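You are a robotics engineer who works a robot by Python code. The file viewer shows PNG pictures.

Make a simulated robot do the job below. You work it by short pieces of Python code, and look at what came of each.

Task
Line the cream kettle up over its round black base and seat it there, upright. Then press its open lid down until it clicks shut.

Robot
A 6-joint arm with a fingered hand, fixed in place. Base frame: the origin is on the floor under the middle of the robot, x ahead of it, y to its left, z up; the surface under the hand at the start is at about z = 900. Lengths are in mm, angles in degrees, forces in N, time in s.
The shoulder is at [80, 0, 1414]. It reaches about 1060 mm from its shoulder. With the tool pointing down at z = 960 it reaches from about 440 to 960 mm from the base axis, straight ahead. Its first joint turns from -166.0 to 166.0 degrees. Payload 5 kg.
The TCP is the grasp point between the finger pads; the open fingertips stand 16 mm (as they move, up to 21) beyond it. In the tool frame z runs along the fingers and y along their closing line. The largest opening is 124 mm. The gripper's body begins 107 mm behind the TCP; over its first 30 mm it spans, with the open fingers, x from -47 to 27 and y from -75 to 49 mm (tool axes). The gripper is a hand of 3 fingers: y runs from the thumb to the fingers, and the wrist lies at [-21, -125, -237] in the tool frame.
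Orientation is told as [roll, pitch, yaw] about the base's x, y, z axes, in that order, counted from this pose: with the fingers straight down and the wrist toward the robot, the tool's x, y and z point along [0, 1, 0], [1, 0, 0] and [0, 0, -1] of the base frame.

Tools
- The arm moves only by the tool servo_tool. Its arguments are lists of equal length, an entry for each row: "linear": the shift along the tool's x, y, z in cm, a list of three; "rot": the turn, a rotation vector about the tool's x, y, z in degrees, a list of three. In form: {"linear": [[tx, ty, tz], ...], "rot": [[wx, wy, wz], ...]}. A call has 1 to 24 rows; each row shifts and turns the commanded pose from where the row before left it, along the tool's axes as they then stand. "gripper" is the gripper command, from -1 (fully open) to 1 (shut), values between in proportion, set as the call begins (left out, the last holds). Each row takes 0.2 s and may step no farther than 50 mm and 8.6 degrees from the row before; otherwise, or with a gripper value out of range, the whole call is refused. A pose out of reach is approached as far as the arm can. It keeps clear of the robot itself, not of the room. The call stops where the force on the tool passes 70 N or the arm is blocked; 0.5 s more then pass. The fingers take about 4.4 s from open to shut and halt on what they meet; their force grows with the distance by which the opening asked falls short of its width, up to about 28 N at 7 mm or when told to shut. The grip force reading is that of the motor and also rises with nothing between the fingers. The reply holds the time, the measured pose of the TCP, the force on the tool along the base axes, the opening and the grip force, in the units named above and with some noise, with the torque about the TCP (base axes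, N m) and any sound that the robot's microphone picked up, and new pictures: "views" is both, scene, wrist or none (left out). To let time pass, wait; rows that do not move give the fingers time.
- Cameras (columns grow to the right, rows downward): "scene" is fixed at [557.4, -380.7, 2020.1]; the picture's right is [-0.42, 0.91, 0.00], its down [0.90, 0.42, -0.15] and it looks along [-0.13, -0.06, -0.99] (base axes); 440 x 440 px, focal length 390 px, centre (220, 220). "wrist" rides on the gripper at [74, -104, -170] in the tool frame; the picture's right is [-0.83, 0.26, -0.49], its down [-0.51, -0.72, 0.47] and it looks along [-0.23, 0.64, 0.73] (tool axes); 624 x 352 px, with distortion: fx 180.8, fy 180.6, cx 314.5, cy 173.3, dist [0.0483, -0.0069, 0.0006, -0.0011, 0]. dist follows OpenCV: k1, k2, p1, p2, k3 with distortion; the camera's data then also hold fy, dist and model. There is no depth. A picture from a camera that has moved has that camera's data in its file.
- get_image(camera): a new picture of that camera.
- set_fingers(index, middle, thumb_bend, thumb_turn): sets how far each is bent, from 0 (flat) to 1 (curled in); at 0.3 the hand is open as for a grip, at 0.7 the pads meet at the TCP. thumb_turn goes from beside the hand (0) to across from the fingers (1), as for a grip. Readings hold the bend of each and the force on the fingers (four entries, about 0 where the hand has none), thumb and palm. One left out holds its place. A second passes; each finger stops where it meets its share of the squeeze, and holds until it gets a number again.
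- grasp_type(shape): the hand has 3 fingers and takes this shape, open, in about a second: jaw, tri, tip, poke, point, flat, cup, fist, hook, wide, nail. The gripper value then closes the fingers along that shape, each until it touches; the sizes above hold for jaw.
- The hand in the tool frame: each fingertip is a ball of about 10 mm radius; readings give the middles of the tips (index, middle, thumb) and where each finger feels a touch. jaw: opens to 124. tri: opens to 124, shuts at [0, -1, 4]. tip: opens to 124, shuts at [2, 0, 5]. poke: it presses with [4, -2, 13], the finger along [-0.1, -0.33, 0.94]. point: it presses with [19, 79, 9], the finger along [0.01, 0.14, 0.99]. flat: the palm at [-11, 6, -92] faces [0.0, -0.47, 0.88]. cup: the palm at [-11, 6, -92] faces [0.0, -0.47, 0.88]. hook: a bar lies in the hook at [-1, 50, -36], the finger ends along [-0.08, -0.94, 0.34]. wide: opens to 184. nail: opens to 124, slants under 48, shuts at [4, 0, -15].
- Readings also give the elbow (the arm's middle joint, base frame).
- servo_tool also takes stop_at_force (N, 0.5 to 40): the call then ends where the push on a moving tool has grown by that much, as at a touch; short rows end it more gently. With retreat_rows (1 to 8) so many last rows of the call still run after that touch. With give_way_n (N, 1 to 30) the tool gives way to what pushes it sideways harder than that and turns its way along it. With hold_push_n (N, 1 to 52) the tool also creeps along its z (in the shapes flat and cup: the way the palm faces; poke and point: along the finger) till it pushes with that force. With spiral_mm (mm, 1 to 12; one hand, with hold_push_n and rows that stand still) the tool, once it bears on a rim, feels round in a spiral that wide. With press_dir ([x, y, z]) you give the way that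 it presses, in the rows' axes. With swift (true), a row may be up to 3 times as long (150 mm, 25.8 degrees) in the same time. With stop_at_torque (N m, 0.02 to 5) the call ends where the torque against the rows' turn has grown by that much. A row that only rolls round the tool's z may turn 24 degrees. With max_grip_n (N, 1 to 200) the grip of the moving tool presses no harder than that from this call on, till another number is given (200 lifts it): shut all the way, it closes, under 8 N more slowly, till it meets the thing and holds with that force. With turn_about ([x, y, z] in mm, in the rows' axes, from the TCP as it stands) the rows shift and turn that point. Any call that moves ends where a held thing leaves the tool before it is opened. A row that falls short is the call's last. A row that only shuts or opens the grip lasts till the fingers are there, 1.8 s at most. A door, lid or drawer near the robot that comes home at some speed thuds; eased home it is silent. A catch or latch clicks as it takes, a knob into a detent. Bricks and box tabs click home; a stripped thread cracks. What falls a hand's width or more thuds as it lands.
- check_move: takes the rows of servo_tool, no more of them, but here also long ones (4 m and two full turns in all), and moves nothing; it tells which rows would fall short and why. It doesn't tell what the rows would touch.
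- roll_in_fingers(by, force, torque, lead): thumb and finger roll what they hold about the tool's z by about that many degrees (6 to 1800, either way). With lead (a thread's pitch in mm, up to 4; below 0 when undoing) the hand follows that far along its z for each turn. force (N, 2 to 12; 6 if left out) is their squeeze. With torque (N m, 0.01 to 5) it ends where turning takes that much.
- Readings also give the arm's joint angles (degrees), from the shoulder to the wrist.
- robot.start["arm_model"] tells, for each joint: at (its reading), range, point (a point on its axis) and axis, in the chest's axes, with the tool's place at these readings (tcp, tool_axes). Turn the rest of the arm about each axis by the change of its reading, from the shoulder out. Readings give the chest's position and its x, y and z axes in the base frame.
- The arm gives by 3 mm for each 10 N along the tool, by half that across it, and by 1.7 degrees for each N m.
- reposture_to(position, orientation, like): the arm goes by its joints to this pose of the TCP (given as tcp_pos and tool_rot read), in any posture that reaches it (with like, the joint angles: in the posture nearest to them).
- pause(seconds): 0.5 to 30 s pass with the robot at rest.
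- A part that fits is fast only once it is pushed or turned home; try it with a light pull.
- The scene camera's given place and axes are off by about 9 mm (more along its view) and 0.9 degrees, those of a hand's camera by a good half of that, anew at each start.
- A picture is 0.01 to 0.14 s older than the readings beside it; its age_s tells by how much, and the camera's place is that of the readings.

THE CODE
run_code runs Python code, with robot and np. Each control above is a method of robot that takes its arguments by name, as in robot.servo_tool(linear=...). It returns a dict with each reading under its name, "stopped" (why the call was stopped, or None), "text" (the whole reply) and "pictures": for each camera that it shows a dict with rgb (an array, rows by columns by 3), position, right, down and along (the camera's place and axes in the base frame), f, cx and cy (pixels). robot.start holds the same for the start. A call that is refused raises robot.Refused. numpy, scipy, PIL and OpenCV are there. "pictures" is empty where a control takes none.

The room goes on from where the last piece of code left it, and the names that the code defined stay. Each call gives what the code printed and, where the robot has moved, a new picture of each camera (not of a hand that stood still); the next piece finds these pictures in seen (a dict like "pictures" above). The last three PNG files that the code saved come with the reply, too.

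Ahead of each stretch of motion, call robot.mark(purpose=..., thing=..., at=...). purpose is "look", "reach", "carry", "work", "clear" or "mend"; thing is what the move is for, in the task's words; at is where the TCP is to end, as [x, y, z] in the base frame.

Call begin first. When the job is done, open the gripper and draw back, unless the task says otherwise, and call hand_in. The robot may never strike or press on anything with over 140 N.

Request:
begin()

```text
The code runs in /workdir/runs/start0.
t: 0.0
tcp_pos: [637.4, -428.3, 1287.8]
tool_rot: [0.0, -0.1, 0.1]
contact_force: [-0.1, 0.6, 0.2]
ft_torque: [0.01, -0.01, 0.03]
opening: 123.9
finger_force: 0.0
shape: jaw
bend: [0.3, 0.3, 0.3, 0.97]
finger forces: [0.0, 0.0, 0.1, 0.1, 0.1, 0.0]
fingertips: [[9.7, 70.8, 3.6], [-16.8, 72.1, 5.2], [0.3, -71.7, 2.6]]
joint angles: [46.2, 60.8, 0.0, 84.4, 28.6, -114.7, -27.0]
elbow: [341.5, -274.1, 1247.3]
chest position: [0.4, 0.7, 1413.3]
chest axes: [[1.0, 0.0, 0.0], [0.0, 1.0, 0.0001], [0.0, -0.0001, 1.0]]
at 0 s; pictures: scene, wrist
```

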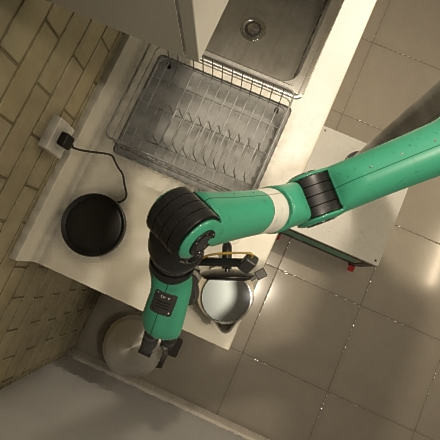

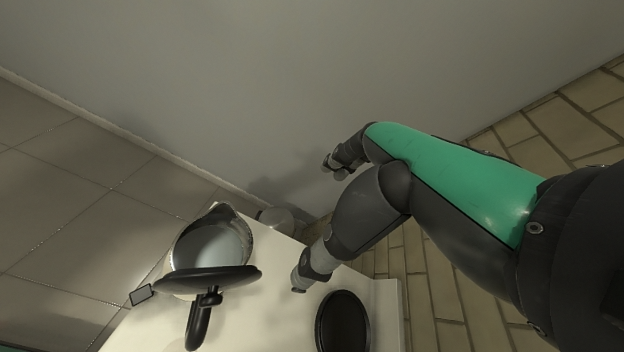

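```python
import numpy as np, cv2
from PIL import Image
s=robot.start
print(s.keys())
for k,v in s.items():
    if k not in('pictures','text'): print(k,v)
for c,p in s['pictures'].items():
    print(c,{k:v for k,v in p.items() if k!='rgb'})
sc=s['pictures']['scene']['rgb']; w=s['pictures']['wrist']['rgb']
Image.fromarray(sc).resize((1320,1320),Image.LANCZOS).save('sc.png')
Image.fromarray(sc[220:360,160:300]).resize((1120,1120),Image.BICUBIC).save('sc_k.png')
Image.fromarray(w[170:352,100:420]).resize((1600,910),Image.BICUBIC).save('w_k.png')
```

```text
dict_keys(['stopped', 'text', 't', 'tcp_pos', 'tool_rot', 'contact_force', 'ft_torque', 'opening', 'finger_force', 'shape', 'bend', 'finger forces', 'fingertips', 'joint angles', 'elbow', 'chest position', 'chest axes', 'pictures', 'arm_model'])
stopped None
t 0.0
tcp_pos [637.4, -428.3, 1287.8]
tool_rot [0.0, -0.1, 0.1]
contact_force [-0.1, 0.6, 0.2]
ft_torque [0.01, -0.01, 0.03]
opening 123.9
finger_force 0.0
shape jaw
bend [0.3, 0.3, 0.3, 0.97]
finger forces [0.0, 0.0, 0.1, 0.1, 0.1, 0.0]
fingertips [[9.7, 70.8, 3.6], [-16.8, 72.1, 5.2], [0.3, -71.7, 2.6]]
joint angles [46.2, 60.8, 0.0, 84.4, 28.6, -114.7, -27.0]
elbow [341.5, -274.1, 1247.3]
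chest position [0.4, 0.7, 1413.3]
chest axes [[1.0, 0.0, 0.0], [0.0, 1.0, 0.0001], [0.0, -0.0001, 1.0]]
arm_model {'at': [46.19, 60.78, 0.0, 84.39, 28.55, -114.67, -26.98], 'range': [[-164.0, 164.0], [-66.0, 124.0], [0.0, 0.0], [2.0, 147.0], [-164.0, 164.0], [-115.0, 55.0], [-172.0, 172.0]], 'point': [[80.0, 0.1, 106.9], [80.0, 0.1, 0.2], [155.2, -78.3, -60.6], [344.1, -275.3, -167.8], [413.1, -347.3, -93.8], [512.1, -450.4, 111.6], [554.2, -450.4, 55.7]], 'axis': [[0.0, -0.0001, -1.0], [-0.7217, -0.6922, 0.0], [0.0, 0.0, 0.0], [-0.7217, -0.6922, 0.0], [0.3954, -0.4122, 0.8208], [-0.3623, -0.8912, -0.273], [0.6019, -0.0001, -0.7986]], 'slides': [False, False, False, False, False, False, False], 'tcp': [636.9, -429.1, -125.9], 'tool_axes': [[0.0, 1.0, -0.0001], [1.0, 0.0, 0.0001], [0.0001, -0.0001, -1.0]]}
scene {'position': array([ 557.4, -380.7, 2020.1]), 'right': array([-0.4224,  0.9064,  0.    ]), 'down': array([ 0.8964,  0.4177, -0.1484]), 'along': array([-0.1345, -0.0627, -0.9889]), 'f': 390.1, 'cx': 220.0, 'cy': 220.0, 'age_s': 0.049}
wrist {'position': array([ 533.5, -355.4, 1456.7]), 'right': array([ 0.2613, -0.8304,  0.492 ]), 'down': array([-0.722 , -0.5065, -0.4712]), 'along': array([ 0.6406, -0.2321, -0.732 ]), 'f': 180.8, 'cx': 314.5, 'cy': 173.3, 'fy': 180.6, 'dist': array([ 0.0483, -0.0069,  0.0006, -0.0011,  0.    ]), 'model': 'radial', 'age_s': 0.026}
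at 0 s; pictures: sc.png, sc_k.png, w_k.png
```

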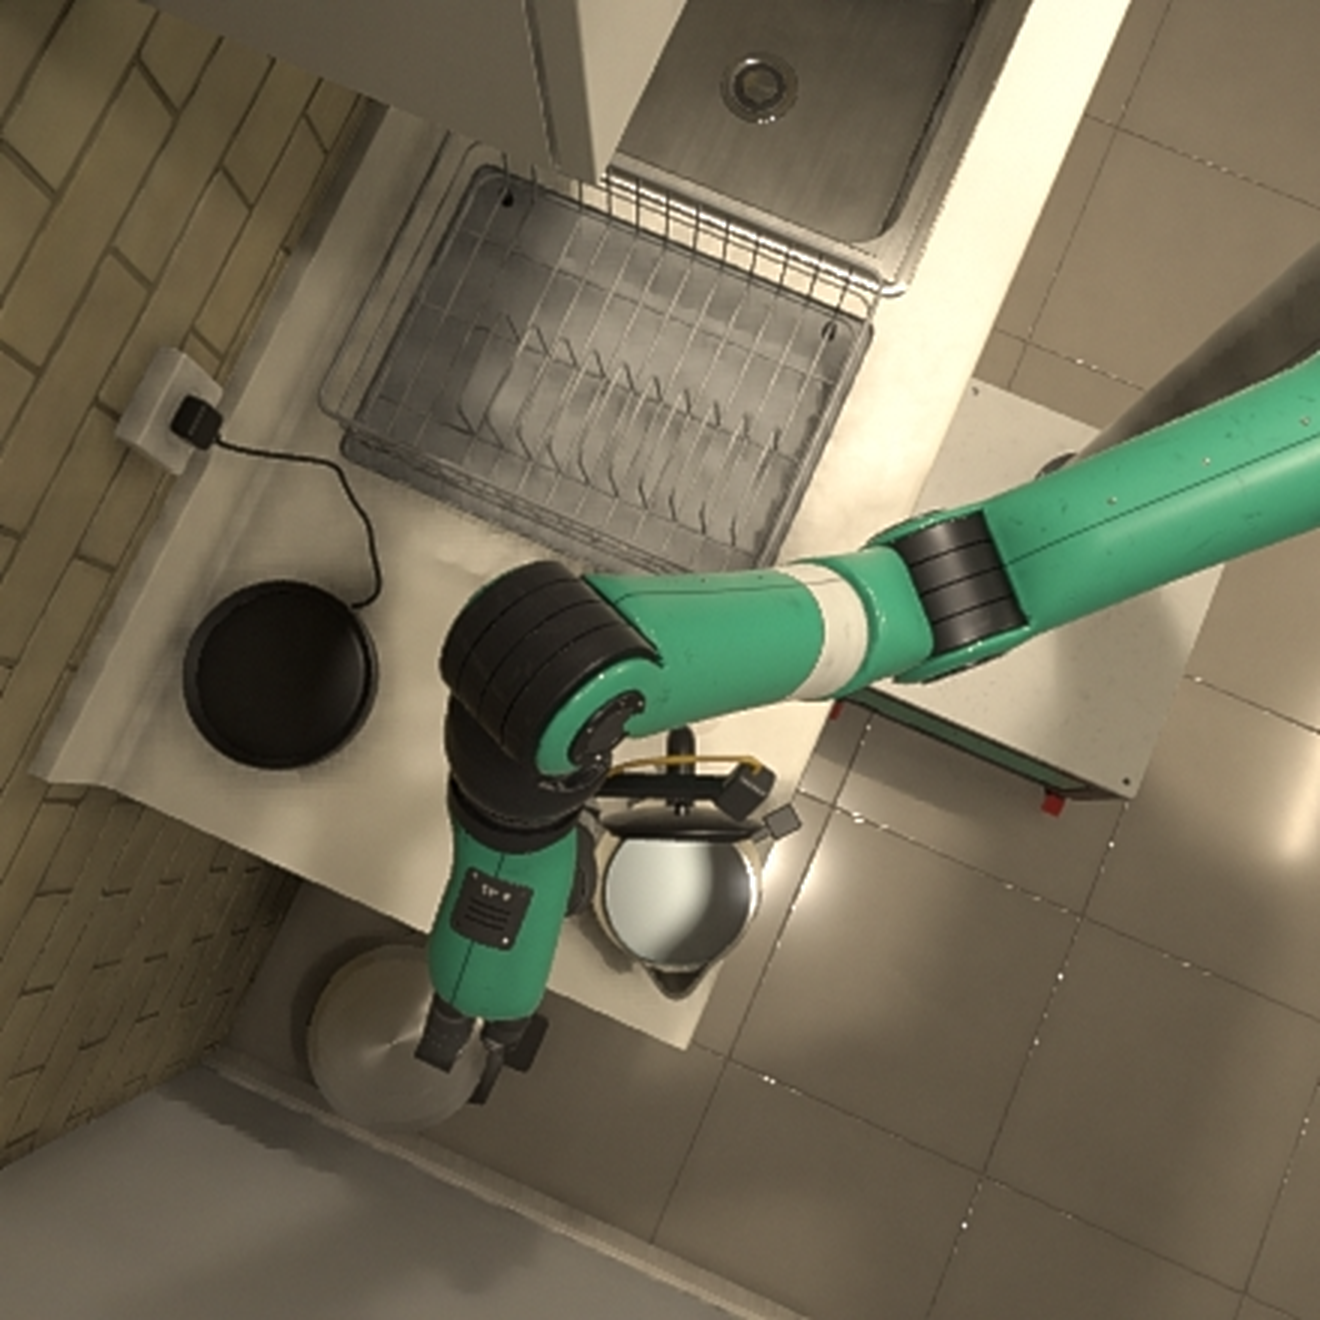

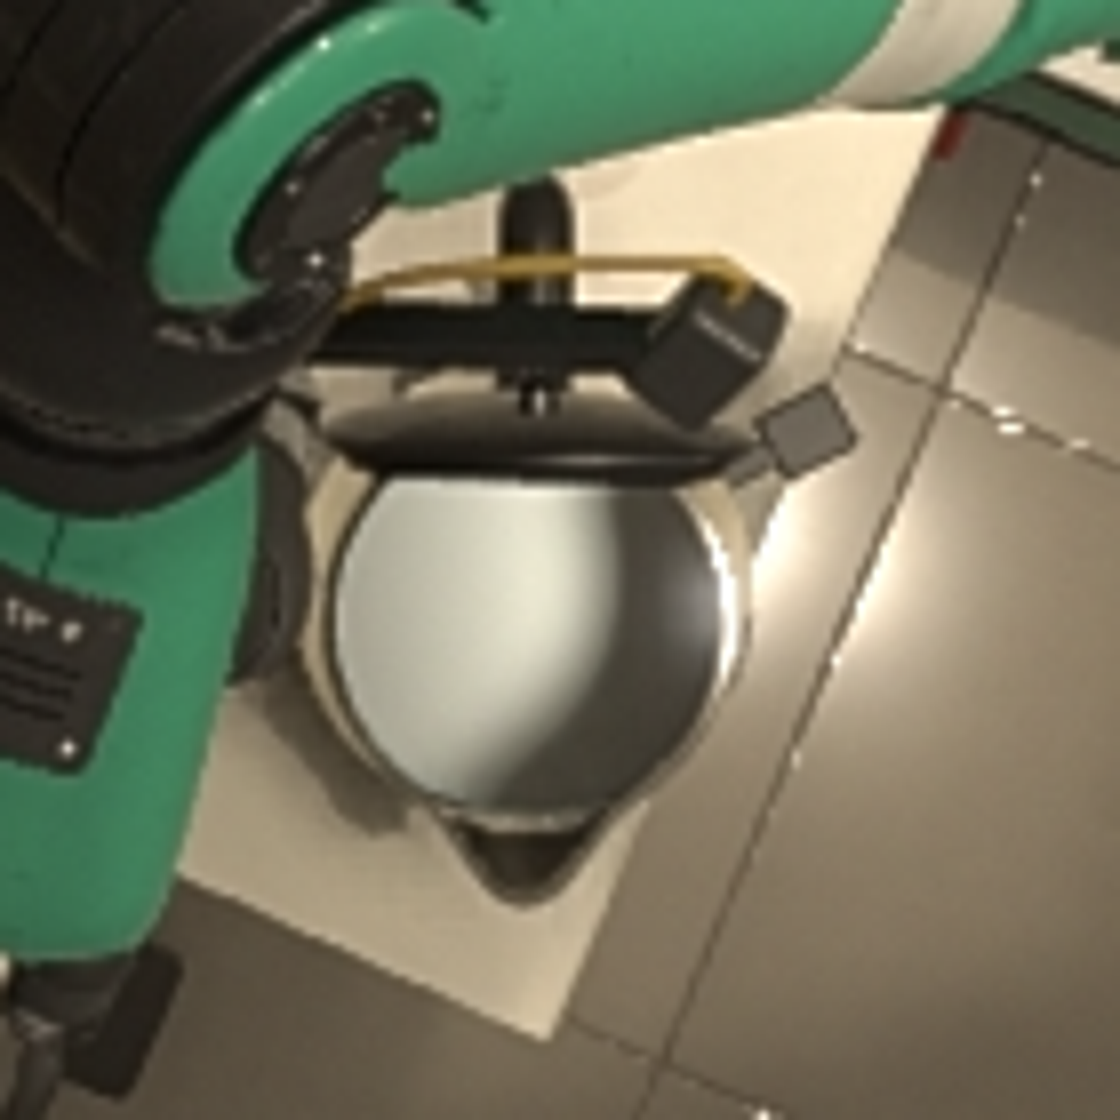

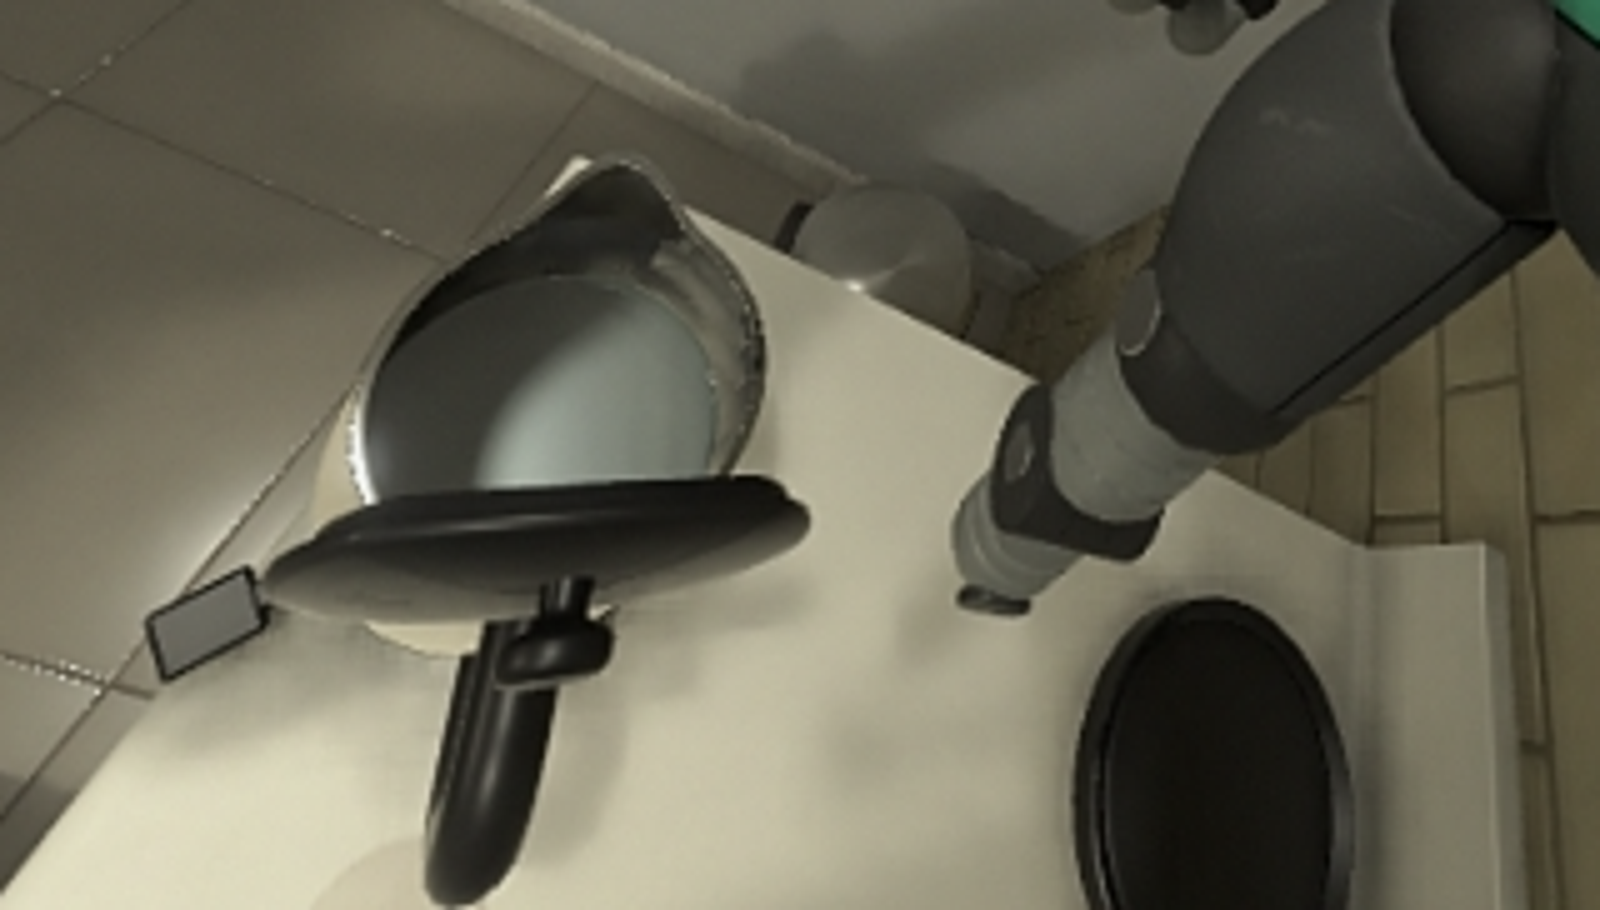

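```python
from scipy.spatial.transform import Rotation as Rot
def avg(cam,n=8):
    ims=[];P=None
    for i in range(n):
        r=robot.get_image(camera=cam); P=r['pictures'][cam]; ims.append(P['rgb'].astype(float))
    P=dict(P); P['rgb']=np.clip(np.mean(ims,0),0,255).astype(np.uint8); return P
def KD(P):
    K=np.array([[P['f'],0,P['cx']],[0,P.get('fy',P['f']),P['cy']],[0,0,1.]]); return K,np.array(P.get('dist',np.zeros(5)),float)
def RC(P): return np.array([P['right'],P['down'],P['along']]).T
def ray(P,u,v):
    K,D=KD(P); x=cv2.undistortPointsIter(np.array([[[u,v]]],float),K,D,None,None,(3,100,1e-9))[0,0]
    d=RC(P)@np.array([x[0],x[1],1]); return np.array(P['position'],float),d/np.linalg.norm(d)
def onz(P,u,v,z):
    o,d=ray(P,u,v); return o+d*(z-o[2])/d[2]
def proj(P,X):
    K,D=KD(P); X=np.atleast_2d(X).astype(float); Xc=(X-P['position'])@RC(P)
    return cv2.projectPoints(Xc,np.zeros(3),np.zeros(3),K,D)[0][:,0]
def tri(*obs):
    A=np.zeros((3,3));b=np.zeros(3);rs=[]
    for P,u,v in obs:
        o,d=ray(P,u,v);M=np.eye(3)-np.outer(d,d);A+=M;b+=M@o;rs.append((o,M))
    X=np.linalg.solve(A,b); return X.round(1),[round(float(np.linalg.norm(M@(X-o))),1) for o,M in rs]
def crop(P,x0,y0,x1,y1,s,name,gamma=1.0,pts=None,step=10):
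    im=P['rgb'][y0:y1,x0:x1].astype(float)/255
    im=(im**gamma*255).astype(np.uint8)
    im=np.ascontiguousarray(cv2.resize(im,None,fx=s,fy=s,interpolation=cv2.INTER_CUBIC))
    for x in range((x0//step+1)*step,x1,step):
        X=int((x-x0+.5)*s); cv2.line(im,(X,0),(X,8),(255,0,0),1); cv2.putText(im,str(x),(X-12,20),0,.4,(255,0,0),1)
    for y in range((y0//step+1)*step,y1,step):
        Y=int((y-y0+.5)*s); cv2.line(im,(0,Y),(8,Y),(255,0,0),1); cv2.putText(im,str(y),(10,Y+4),0,.4,(255,0,0),1)
    if pts is not None:
        for pp,col in pts:
            for u,v in np.atleast_2d(pp):
                if abs(u)<5000 and abs(v)<5000: cv2.circle(im,(int((u-x0+.5)*s),int((v-y0+.5)*s)),2,col,-1)
    Image.fromarray(im).save(name)
S0=avg('scene');W0=avg('wrist')
crop(S0,180,230,280,345,10,'a.png',.7)
crop(W0,120,190,280,352,7,'b.png',.6)
crop(S0,50,180,140,270,12,'c.png',.5)
```

```text
at 0 s; pictures: a.png, b.png, c.png
```

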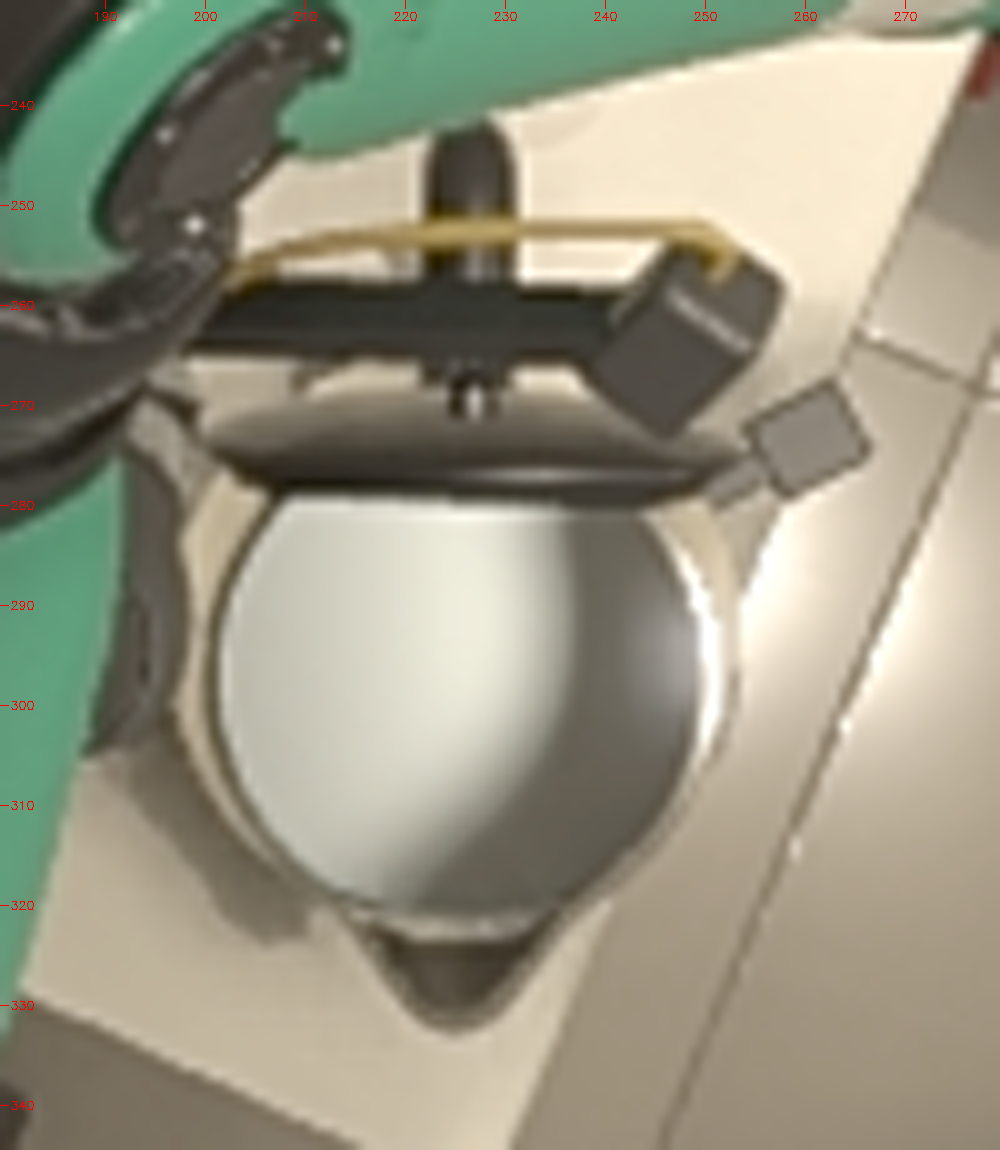

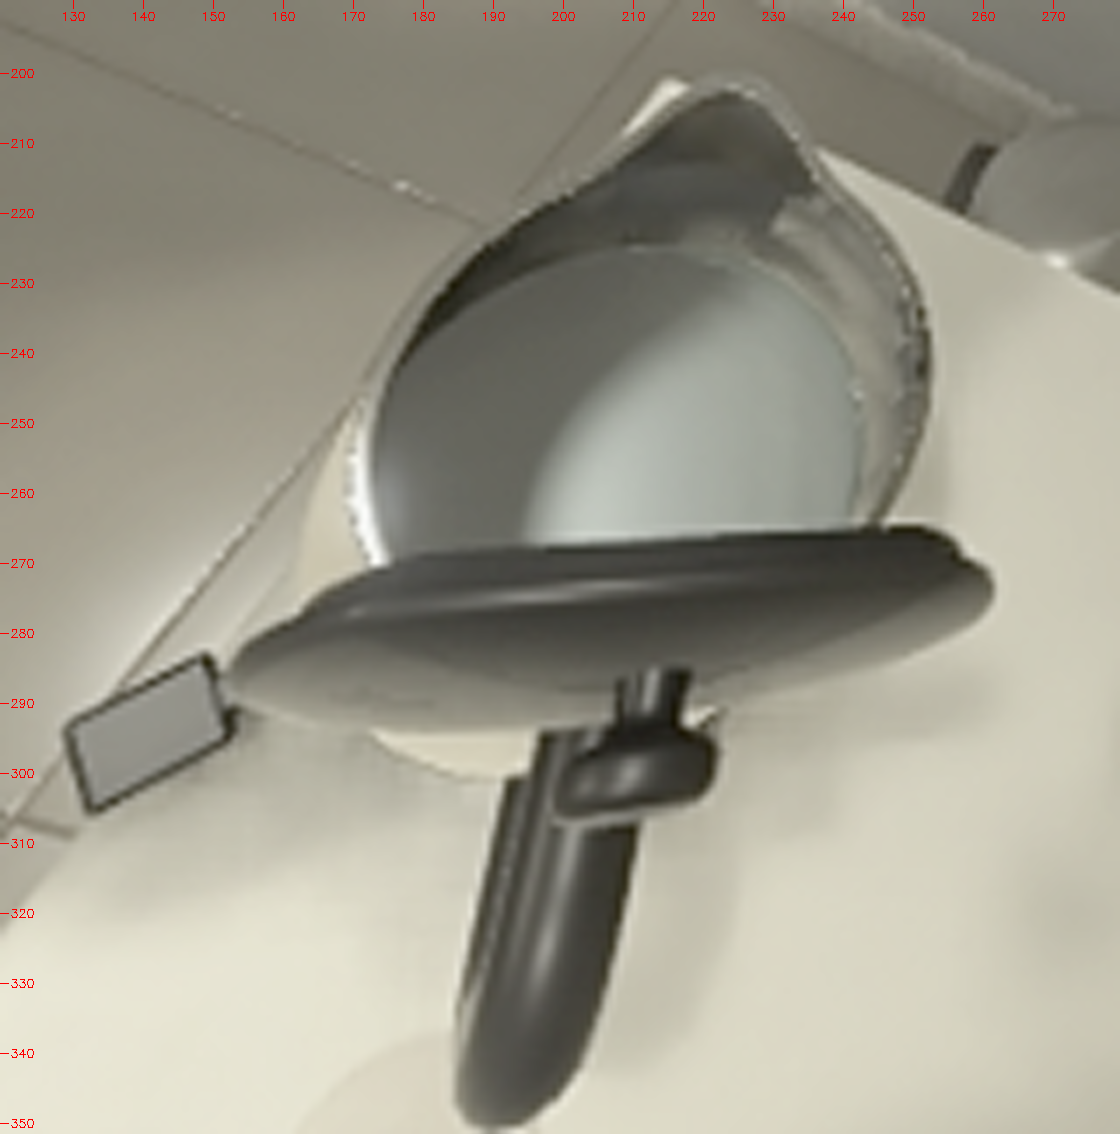

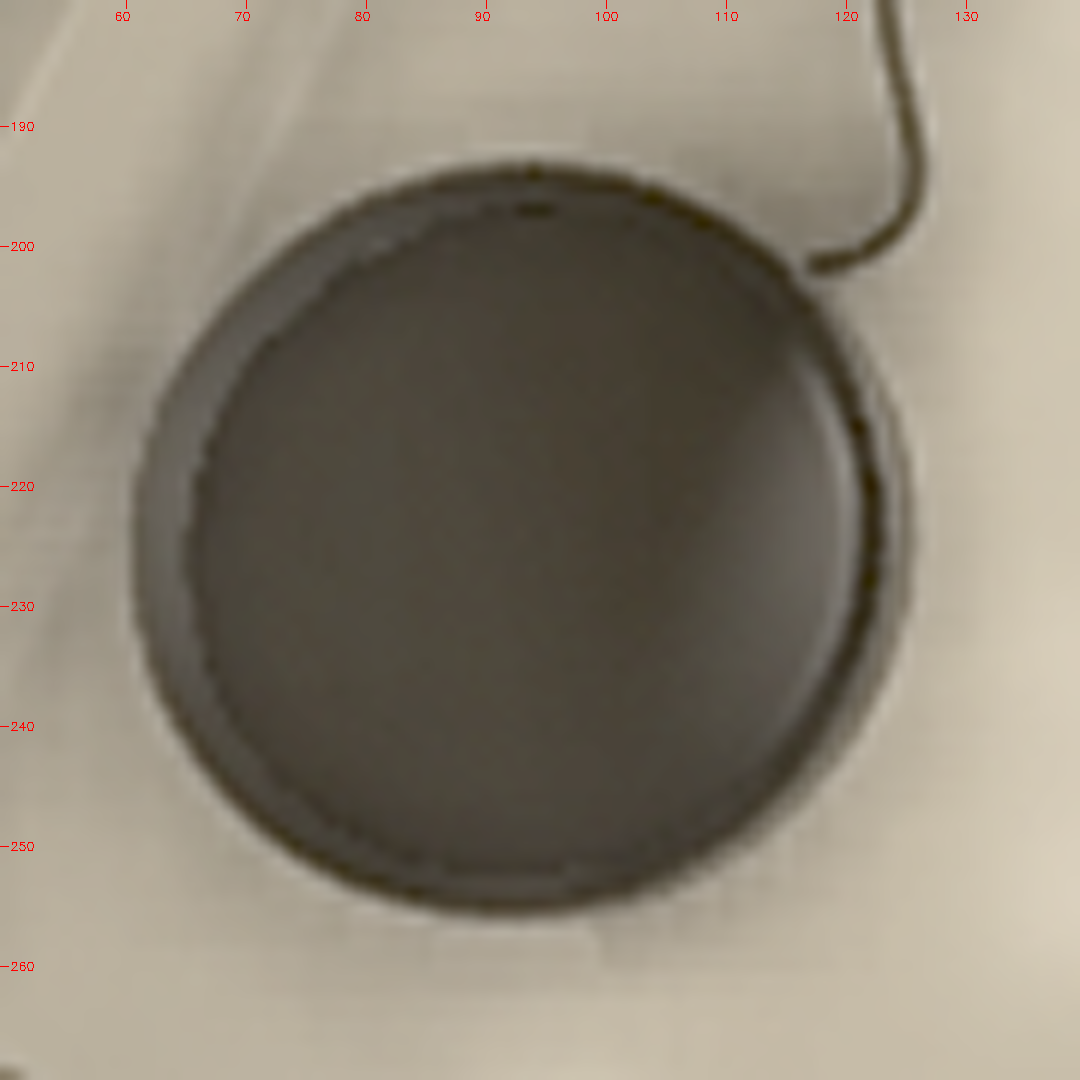

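```python
print('corner',tri((S0,228.3,349.7),(W0,215,200.5)), onz(S0,228.3,349.7,900),onz(W0,215,200.5,900))
print('spout',tri((S0,225,333),(W0,225,200.5)))
print('handle end',tri((S0,226.5,241.5),(W0,190,351)))
print('knob neck',tri((S0,226.8,270),(W0,213,288)))
print('lid L',tri((S0,254,275),(W0,152,286)))
print('lid R',tri((S0,200,274),(W0,261.5,274)))
print('tab',tri((S0,260.3,273.5),(W0,141,294.5)))
for a,b in [((258.5,279.5),(149.5,283)),((267,274.5),(129,294)),((262.5,267.5),(132.5,306)),((254,272),(153.5,294))]:
    print(tri((S0,*a),(W0,*b)))
for z in (900,920):
    print('base',[onz(S0,*p,z).round(0) for p in [(93,224.5),(60.5,224),(126,224),(93,193),(93,256)]])
print('counter far corner',tri((S0,10,258),(W0,397,278.5)))
for p in [(228.3,349.7),(276,235),(376,0),(35,261),(128,35)]: print(p,onz(S0,*p,900).round(0))
for p in [(106,135),(148,45),(291,92),(252,190)]: print('rack',p,onz(S0,*p,1000).round(0),onz(S0,*p,900).round(0))
print(onz(S0,60,140,1050))
crop(W0,280,240,420,352,8,'c.png',.5)
Image.fromarray(W0['rgb']).resize((1872,1056),Image.LANCZOS).save('w.png')
```

```text
corner (array([ 715.9, -286. ,  958.6]), [3.0, 3.0]) [ 724.13206898 -277.71180284  900.        ] [ 737.92975379 -281.14835812  900.        ]
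spout (array([ 661. , -322.4, 1128.8]), [2.1, 2.1])
handle end (array([ 462.2, -408.5,  956.6]), [3.4, 3.4])
knob neck (array([ 539.5, -373.1, 1245.2]), [3.8, 3.8])
lid L (array([ 527.3, -326.1, 1245.9]), [5.3, 5.3])
lid R (array([ 569.8, -420.3, 1195.3]), [3.9, 3.9])
tab (array([ 511.3, -298.6, 1055.9]), [7.0, 7.0])
(array([ 526.9, -302.5, 1100.9]), [6.6, 6.6])
(array([ 504.2, -275.8,  994.2]), [8.1, 8.1])
(array([ 491.1, -290.3,  973.6]), [7.8, 7.8])
(array([ 521.8, -327.9, 1227.1]), [6.4, 6.4])
base [array([ 573., -780.,  900.]), array([ 611., -866.,  900.]), array([ 531., -694.,  900.]), array([ 490., -823.,  900.]), array([ 653., -737.,  900.])]
base [array([ 572., -773.,  920.]), array([ 610., -857.,  920.]), array([ 531., -688.,  920.]), array([ 491., -815.,  920.]), array([ 651., -731.,  920.])]
counter far corner (array([ 748.5, -914.6,  967.8]), [2.3, 2.3])
(228.3, 349.7) [ 724. -278.  900.]
(276, 235) [ 376. -287.  900.]
(376, 0) [-444. -301.  900.]
(35, 261) [ 736. -881.  900.]
(128, 35) [  -4. -959.  900.]
rack (106, 135) [ 337. -827. 1000.] [ 316. -871.  900.]
rack (148, 45) [  50. -842. 1000.] [   0. -888.  900.]
rack (291, 92) [   9. -418. 1000.] [ -45. -422.  900.]
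rack (252, 190) [ 309. -402. 1000.] [ 285. -404.  900.]
[ 410.55719181 -907.1340535  1050.        ]
at 0 s; pictures: c.png, w.png
```

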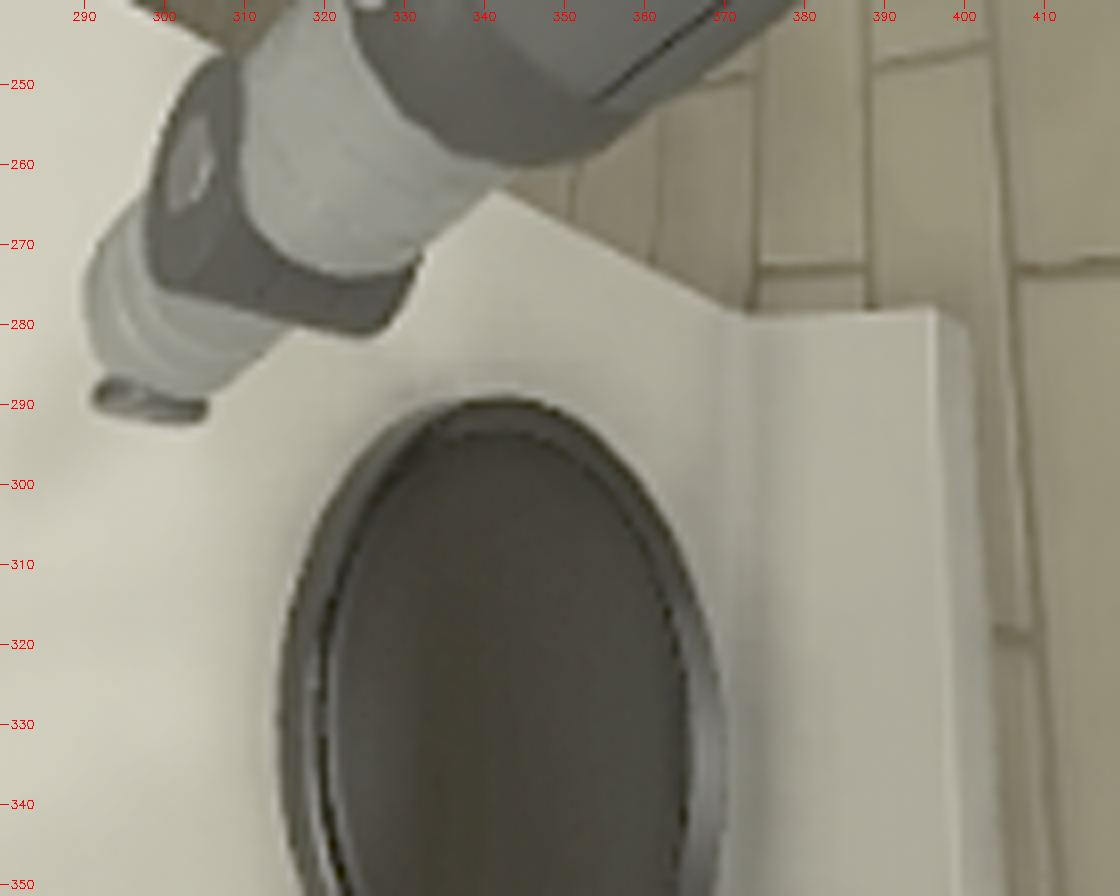

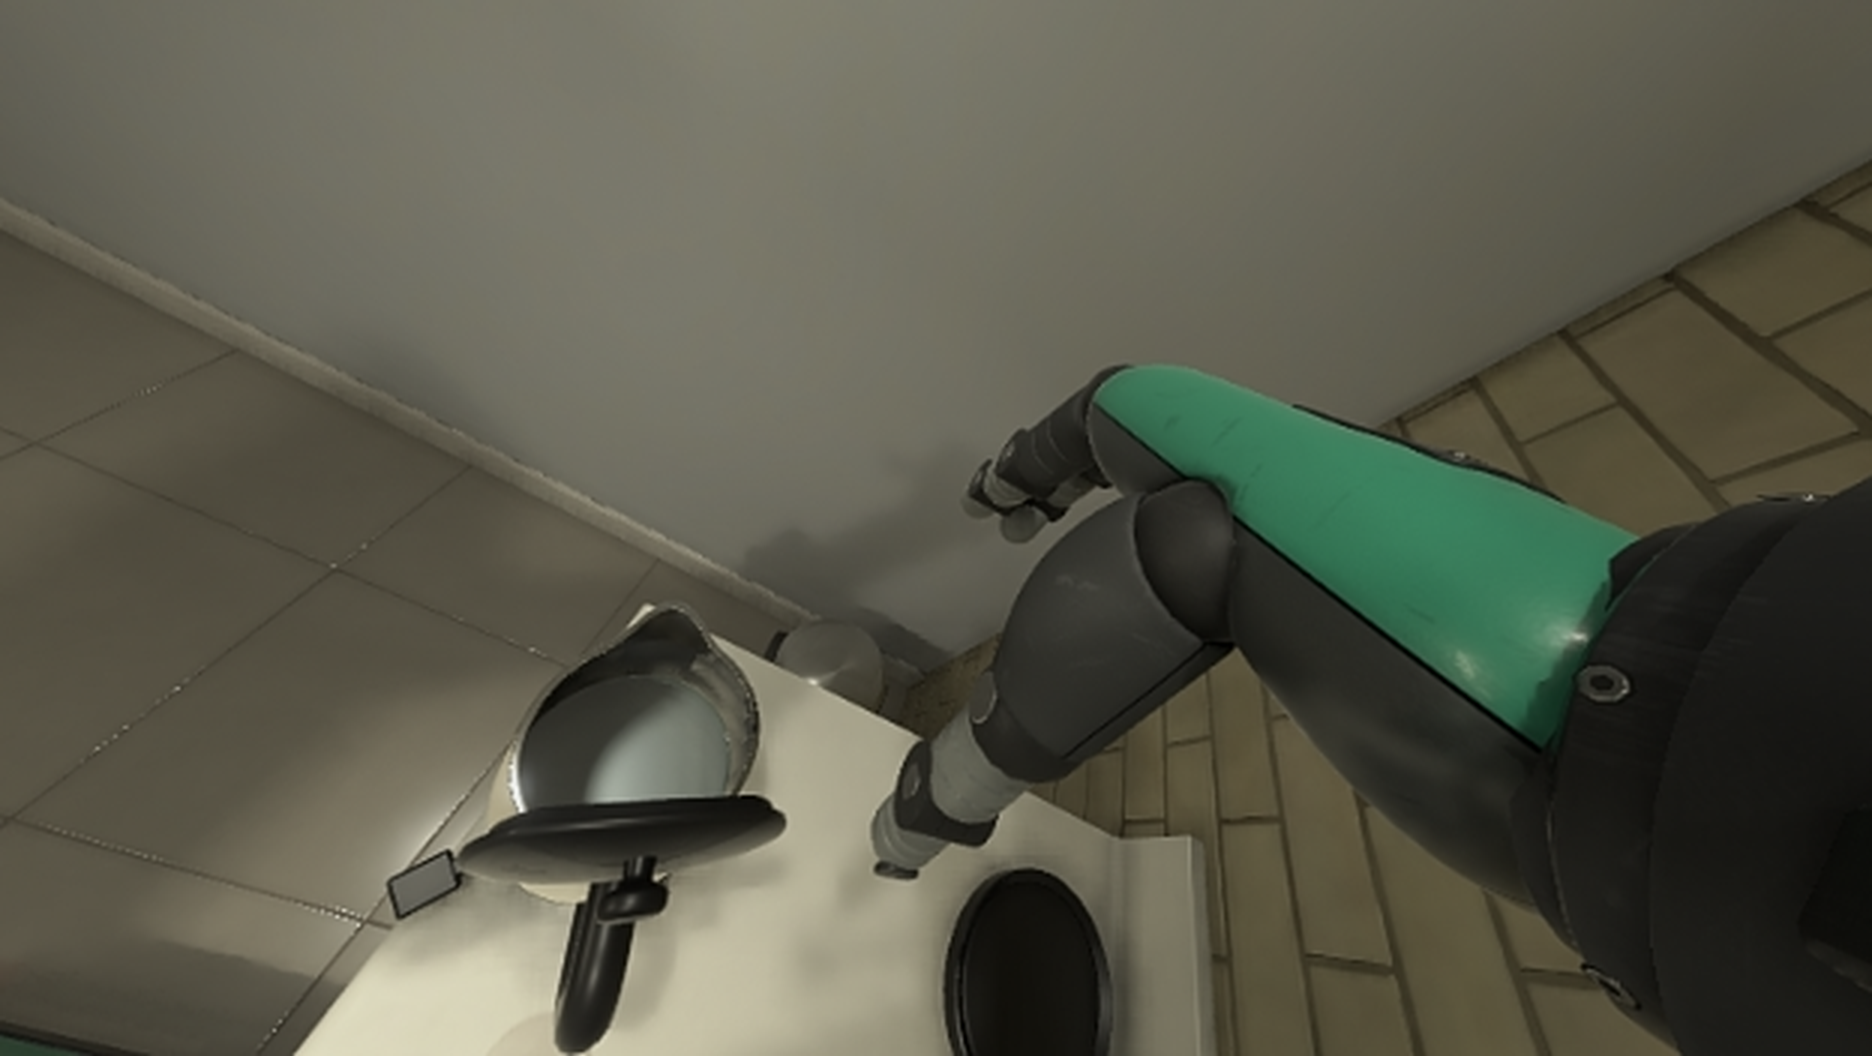

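```python
crop(W0,0,60,240,352,5,'a.png',.8,step=20)
crop(S0,200,220,440,440,5,'b.png',.8,step=20)
for p in [(111,188.5),(218.5,187),(156,156),(77,116),(3,273),(120,307),(192,222)]: print('W',p,onz(W0,*p,0).round(0))
for p in [(329,391),(243,352),(362,305),(217,413),(416,431),(277,270),(393,224)]: print('S',p,onz(S0,*p,0).round(0))
```

```text
W (111, 188.5) [874. 338.   0.]
W (218.5, 187) [1173. -121.    0.]
W (156, 156) [1175.  329.    0.]
W (77, 116) [1183.  793.    0.]
W (3, 273) [417. 333.   0.]
W (120, 307) [ 414. -116.    0.]
W (192, 222) [ 876. -129.    0.]
S (329, 391) [827. 335.   0.]
S (243, 352) [ 837. -124.    0.]
S (362, 305) [374. 328.   0.]
S (217, 413) [1151. -120.    0.]
S (416, 431) [818. 788.   0.]
S (277, 270) [ 394. -134.    0.]
S (393, 224) [-80. 320.   0.]
at 0 s; pictures: a.png, b.png
```

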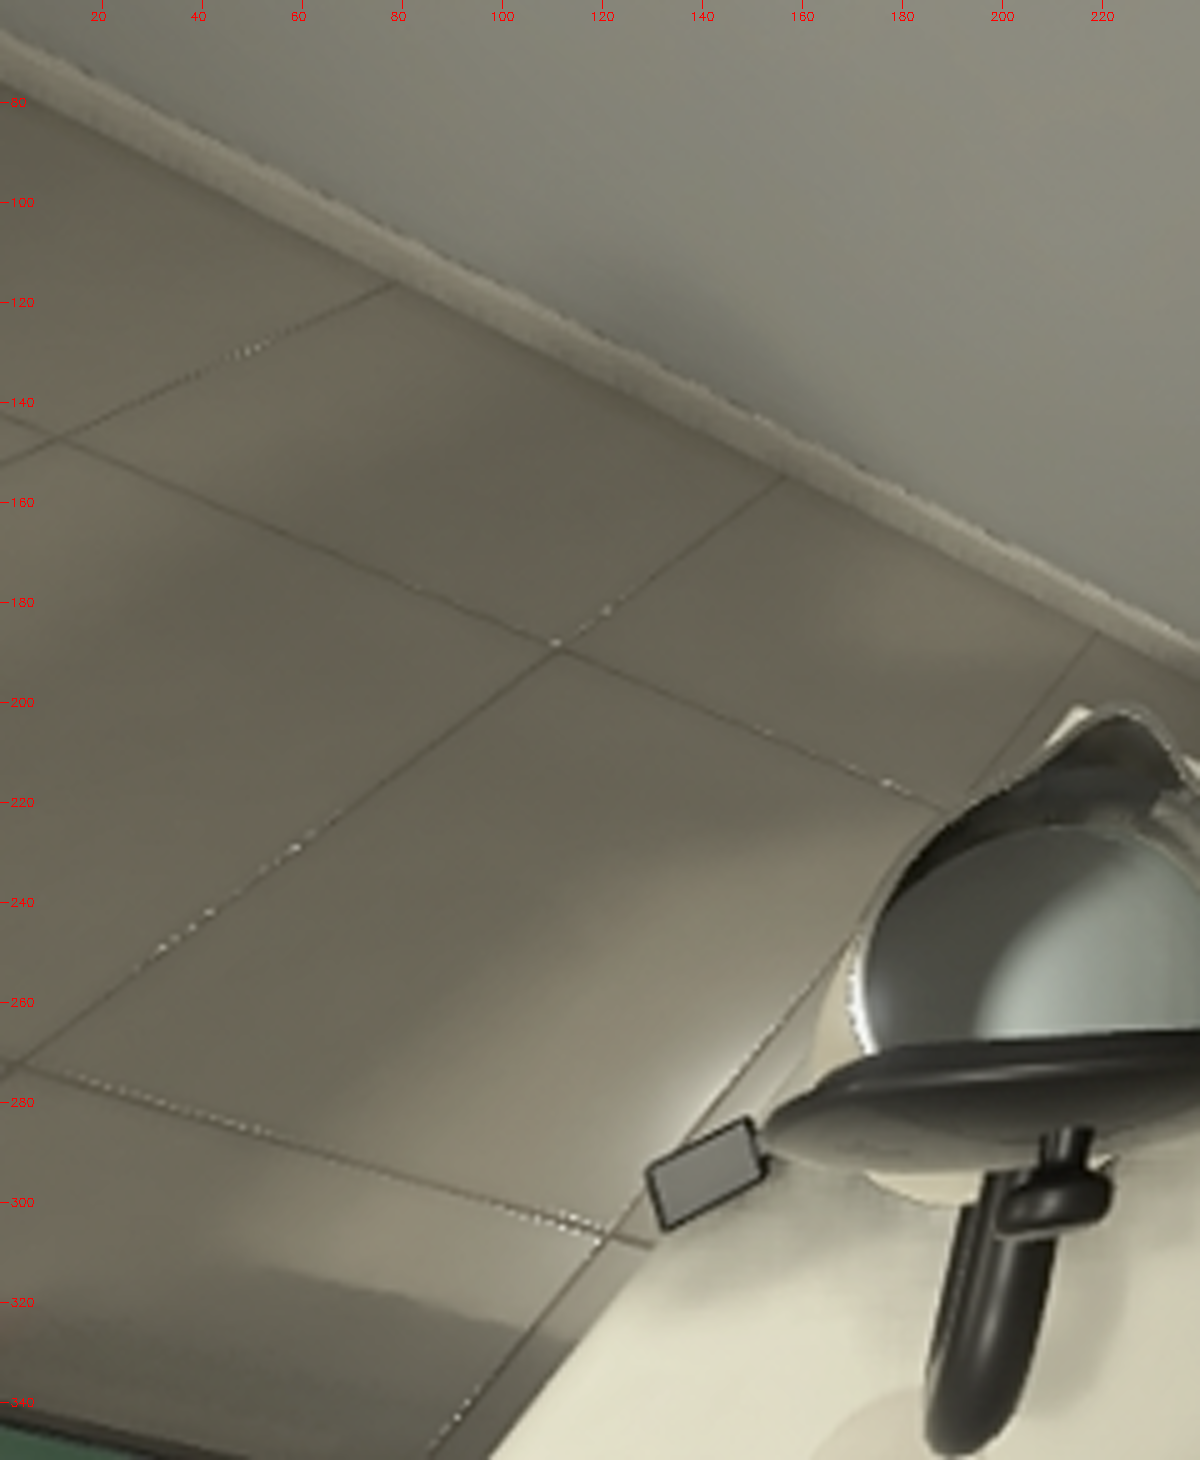

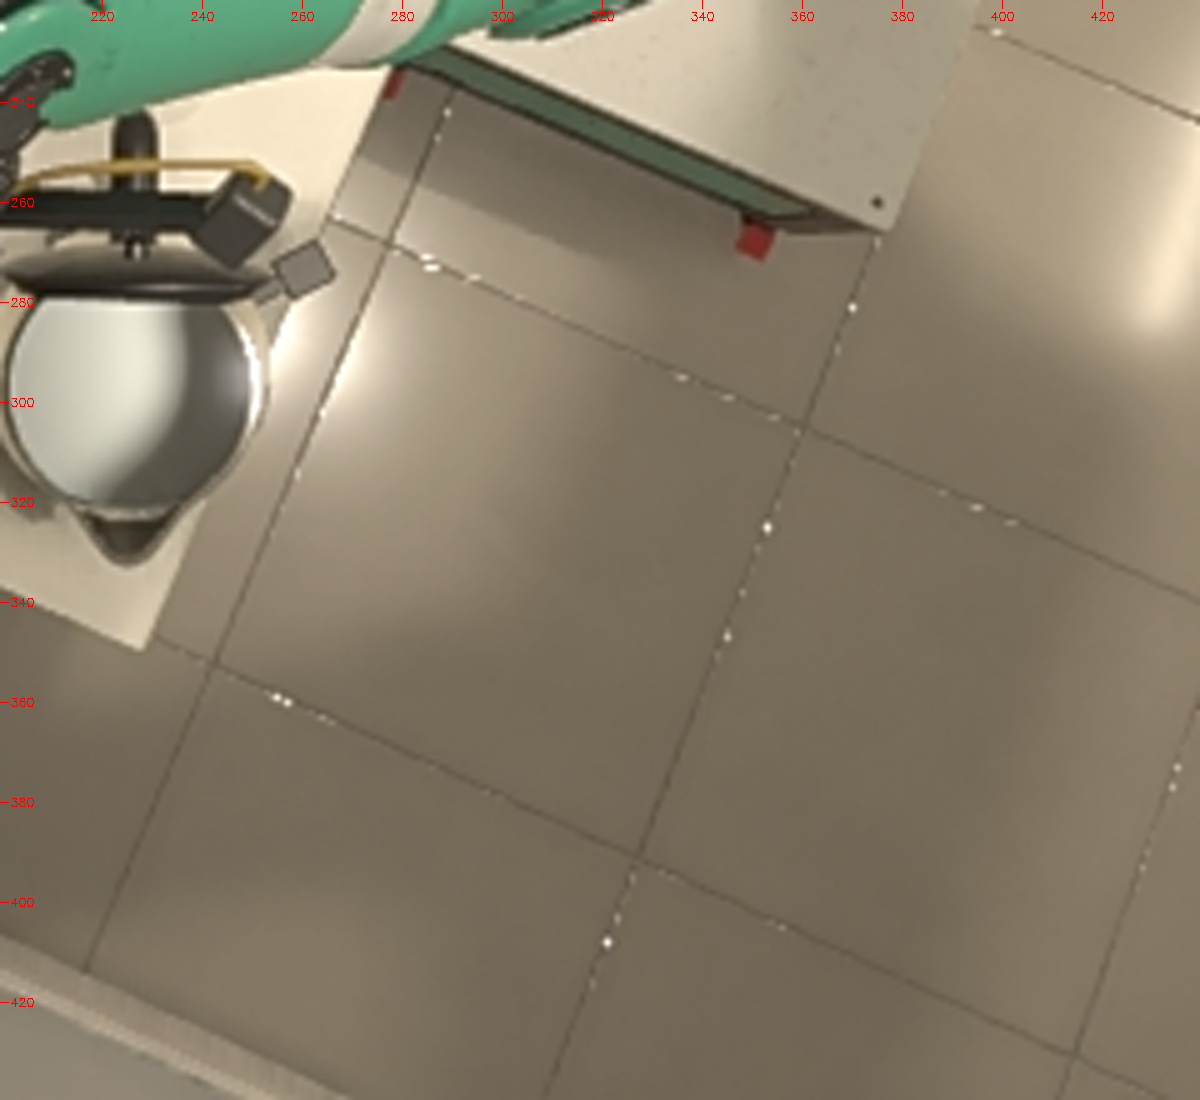

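```python
from scipy.optimize import least_squares
def corr(P,c):
    Q=dict(P); R=RC(P); U,_,Vt=np.linalg.svd(R); R=U@Vt
    Q['position']=np.array(P['position'])+R@c[:3]
    R2=R@Rot.from_rotvec(np.radians(c[3:6])).as_matrix()
    Q['right'],Q['down'],Q['along']=R2.T; return Q
tS={(0,0):(276.8,268.3),(0,1):(360.3,305),(1,0):(242.5,352),(1,1):(327,391),(1,2):(414.5,430.3)}
tW={(0,0):(121,306.8),(0,1):(3.7,272.3),(1,1):(110.6,189),(1,2):(11.7,147)}
wS={0:(216.7,413.7)}; wW={0:(219,186),1:(157,155),2:(78.5,116)}
def res0(p):
    S=corr(S0,p[:6]);W=corr(W0,p[6:12]); x0,y0,t,xw,xe,yf,zc,ang=p[12:20]
    Rz=Rot.from_euler('z',ang,degrees=True).as_matrix()
    r=list(p[:6]/[5,5,8,.55,.55,.55])+list(p[6:12]/[3,3,4,.33,.33,.33])+[(zc-900)/5,ang/.3]
    for C,T,Wl in((S,tS,wS),(W,tW,wW)):
        for (i,j),uv in T.items(): r+=list((proj(C,Rz@[x0+i*t,y0+j*t,0])[0]-uv)/.5)
        for j,uv in Wl.items(): r+=list((proj(C,Rz@[xw,y0+j*t,0])[0]-uv)/.7)
    r+=list((proj(S,Rz@[xe,yf,zc])[0]-(228,349.5))/.5)+list((proj(W,Rz@[xe,yf,zc])[0]-(214.8,200.3))/.6)
    for C,uv in[(S,(276.5,239.5)),(S,(265.5,262.5)),(S,(376.5,0)),(W,(97.5,351)),(W,(130.5,308.5))]: r.append(((Rz.T@onz(C,*uv,zc))[1]-yf)/2)
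    for C,uv in[(S,(181.5,328)),(S,(215,344.5)),(S,(35,261)),(W,(279,231)),(W,(371,279)),(W,(237,210.5))]: r.append(((Rz.T@onz(C,*uv,zc))[0]-xe)/2)
    return np.array(r)
f=least_squares(res0,np.r_[np.zeros(12),410,-120,455,1170,730,-280,900,0])
print(f.x.round(2),f.cost); print(f.fun.round(1))
cS=f.x[:6];cW=f.x[6:12]; p0=f.x.copy()
S=corr(S0,cS);W=corr(W0,cW)
print('cam in scene',proj(S,W['position']),proj(S,W['position']-15*W['along']))
print('spout',tri((S,225,333),(W,225,200.5)))
print('handle end',tri((S,226.5,241.5),(W,190,351)))
print('knob neck',tri((S,226.8,270),(W,213,288)))
print('lid L',tri((S,254,275),(W,152,286)))
print('lid R',tri((S,200,274),(W,261.5,274)))
print('tab',tri((S,260.3,273.5),(W,141,294.5)))
rimS=[(200.6,295),(201.5,287),(206,279.5),(202,305),(206,313),(211,318.5),(251.5,297),(250,288),(245,281),(249.5,307),(244,315)]
rimW=[(170,255),(172,268),(173,243),(180,231),(190,222),(252.5,243),(250.5,230),(243,219),(250,255),(245.5,264)]
def rr(p): return [np.linalg.norm(onz(C,*uv,p[2])[:2]-p[:2])-p[3] for C,L in((S,rimS),(W,rimW)) for uv in L]
g=least_squares(rr,[600,-350,1100,60]);print('rim',g.x.round(1),g.fun.round(1))
bS=[(60.5,224),(125.5,224),(93,192.8),(92,255.7),(70,201.5),(115.5,202),(69.5,246.5),(116,246.5)]
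bW=[(342,289),(314,328),(316,351),(370,335),(365,310),(320,304),(355,294),(330,293)]
def rb(p): return [np.linalg.norm(onz(C,*uv,p[2])[:2]-p[:2])-p[3] for C,L in((S,bS),(W,bW)) for uv in L]
g2=least_squares(rb,[570,-770,910,90]);print('base',g2.x.round(1),g2.fun.round(1))
```

```text
[-4.25000e+00  4.10000e-01  8.14000e+00 -4.80000e-01  1.90000e-01
  1.00000e+00 -5.50000e-01 -9.90000e-01 -3.32000e+00 -2.20000e-01
 -0.00000e+00 -5.10000e-01  4.06210e+02 -1.28490e+02  4.52130e+02
  1.17166e+03  7.33920e+02 -2.82050e+02  8.99760e+02  8.00000e-02] 15.020342941933983
[-0.8  0.1  1.  -0.9  0.3  1.8 -0.2 -0.3 -0.8 -0.7 -0.  -1.6 -0.   0.3
  1.7  0.2 -0.3 -0.2  0.1  0.4  0.2 -0.2 -1.1  0.7  0.4 -0.6  0.6 -0.5
 -1.1  0.7  1.9  0.5 -0.4  0.1  0.4  0.  -0.4 -0.6  0.6 -0.1  0.5  0.5
  0.  -0.4  1.9  0.3 -0.1 -0.6 -0.4 -0.4  1.  -0.2  0.7 -0.8  0.4]
cam in scene [[247.64038934 266.9365829 ]] [[253.28652307 261.43671755]]
spout (array([ 673.5, -320.6, 1089.4]), [0.1, 0.1])
handle end (array([ 474.8, -402.5, 1047.1]), [1.3, 1.3])
knob neck (array([ 542.3, -375.6, 1178.8]), [0.0, 0.0])
lid L (array([ 526.9, -315. , 1130. ]), [0.1, 0.1])
lid R (array([ 573.5, -424. , 1173.5]), [0.4, 0.4])
tab (array([ 508. , -283.7,  917.4]), [0.3, 0.3])
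rim [ 597.8 -352.3 1093.2   59. ] [-0.8  1.3  1.3 -1.2 -0.6  0.7  0.8  1.  -1.3  0.7  0.  -0.2 -0.5 -0.3
 -0.1 -0.7 -0.3  0.2  0.8 -0.4 -0.4]
base [ 573.  -774.2  906.4   94. ] [-0.7 -1.6 -2.8 -3.8  1.6 -5.2 -3.3 -0.7 -1.2  4.1  4.2  2.9  2.2  3.
  2.5 -1.1]
at 0 s; pictures: none, as the robot has not moved
```

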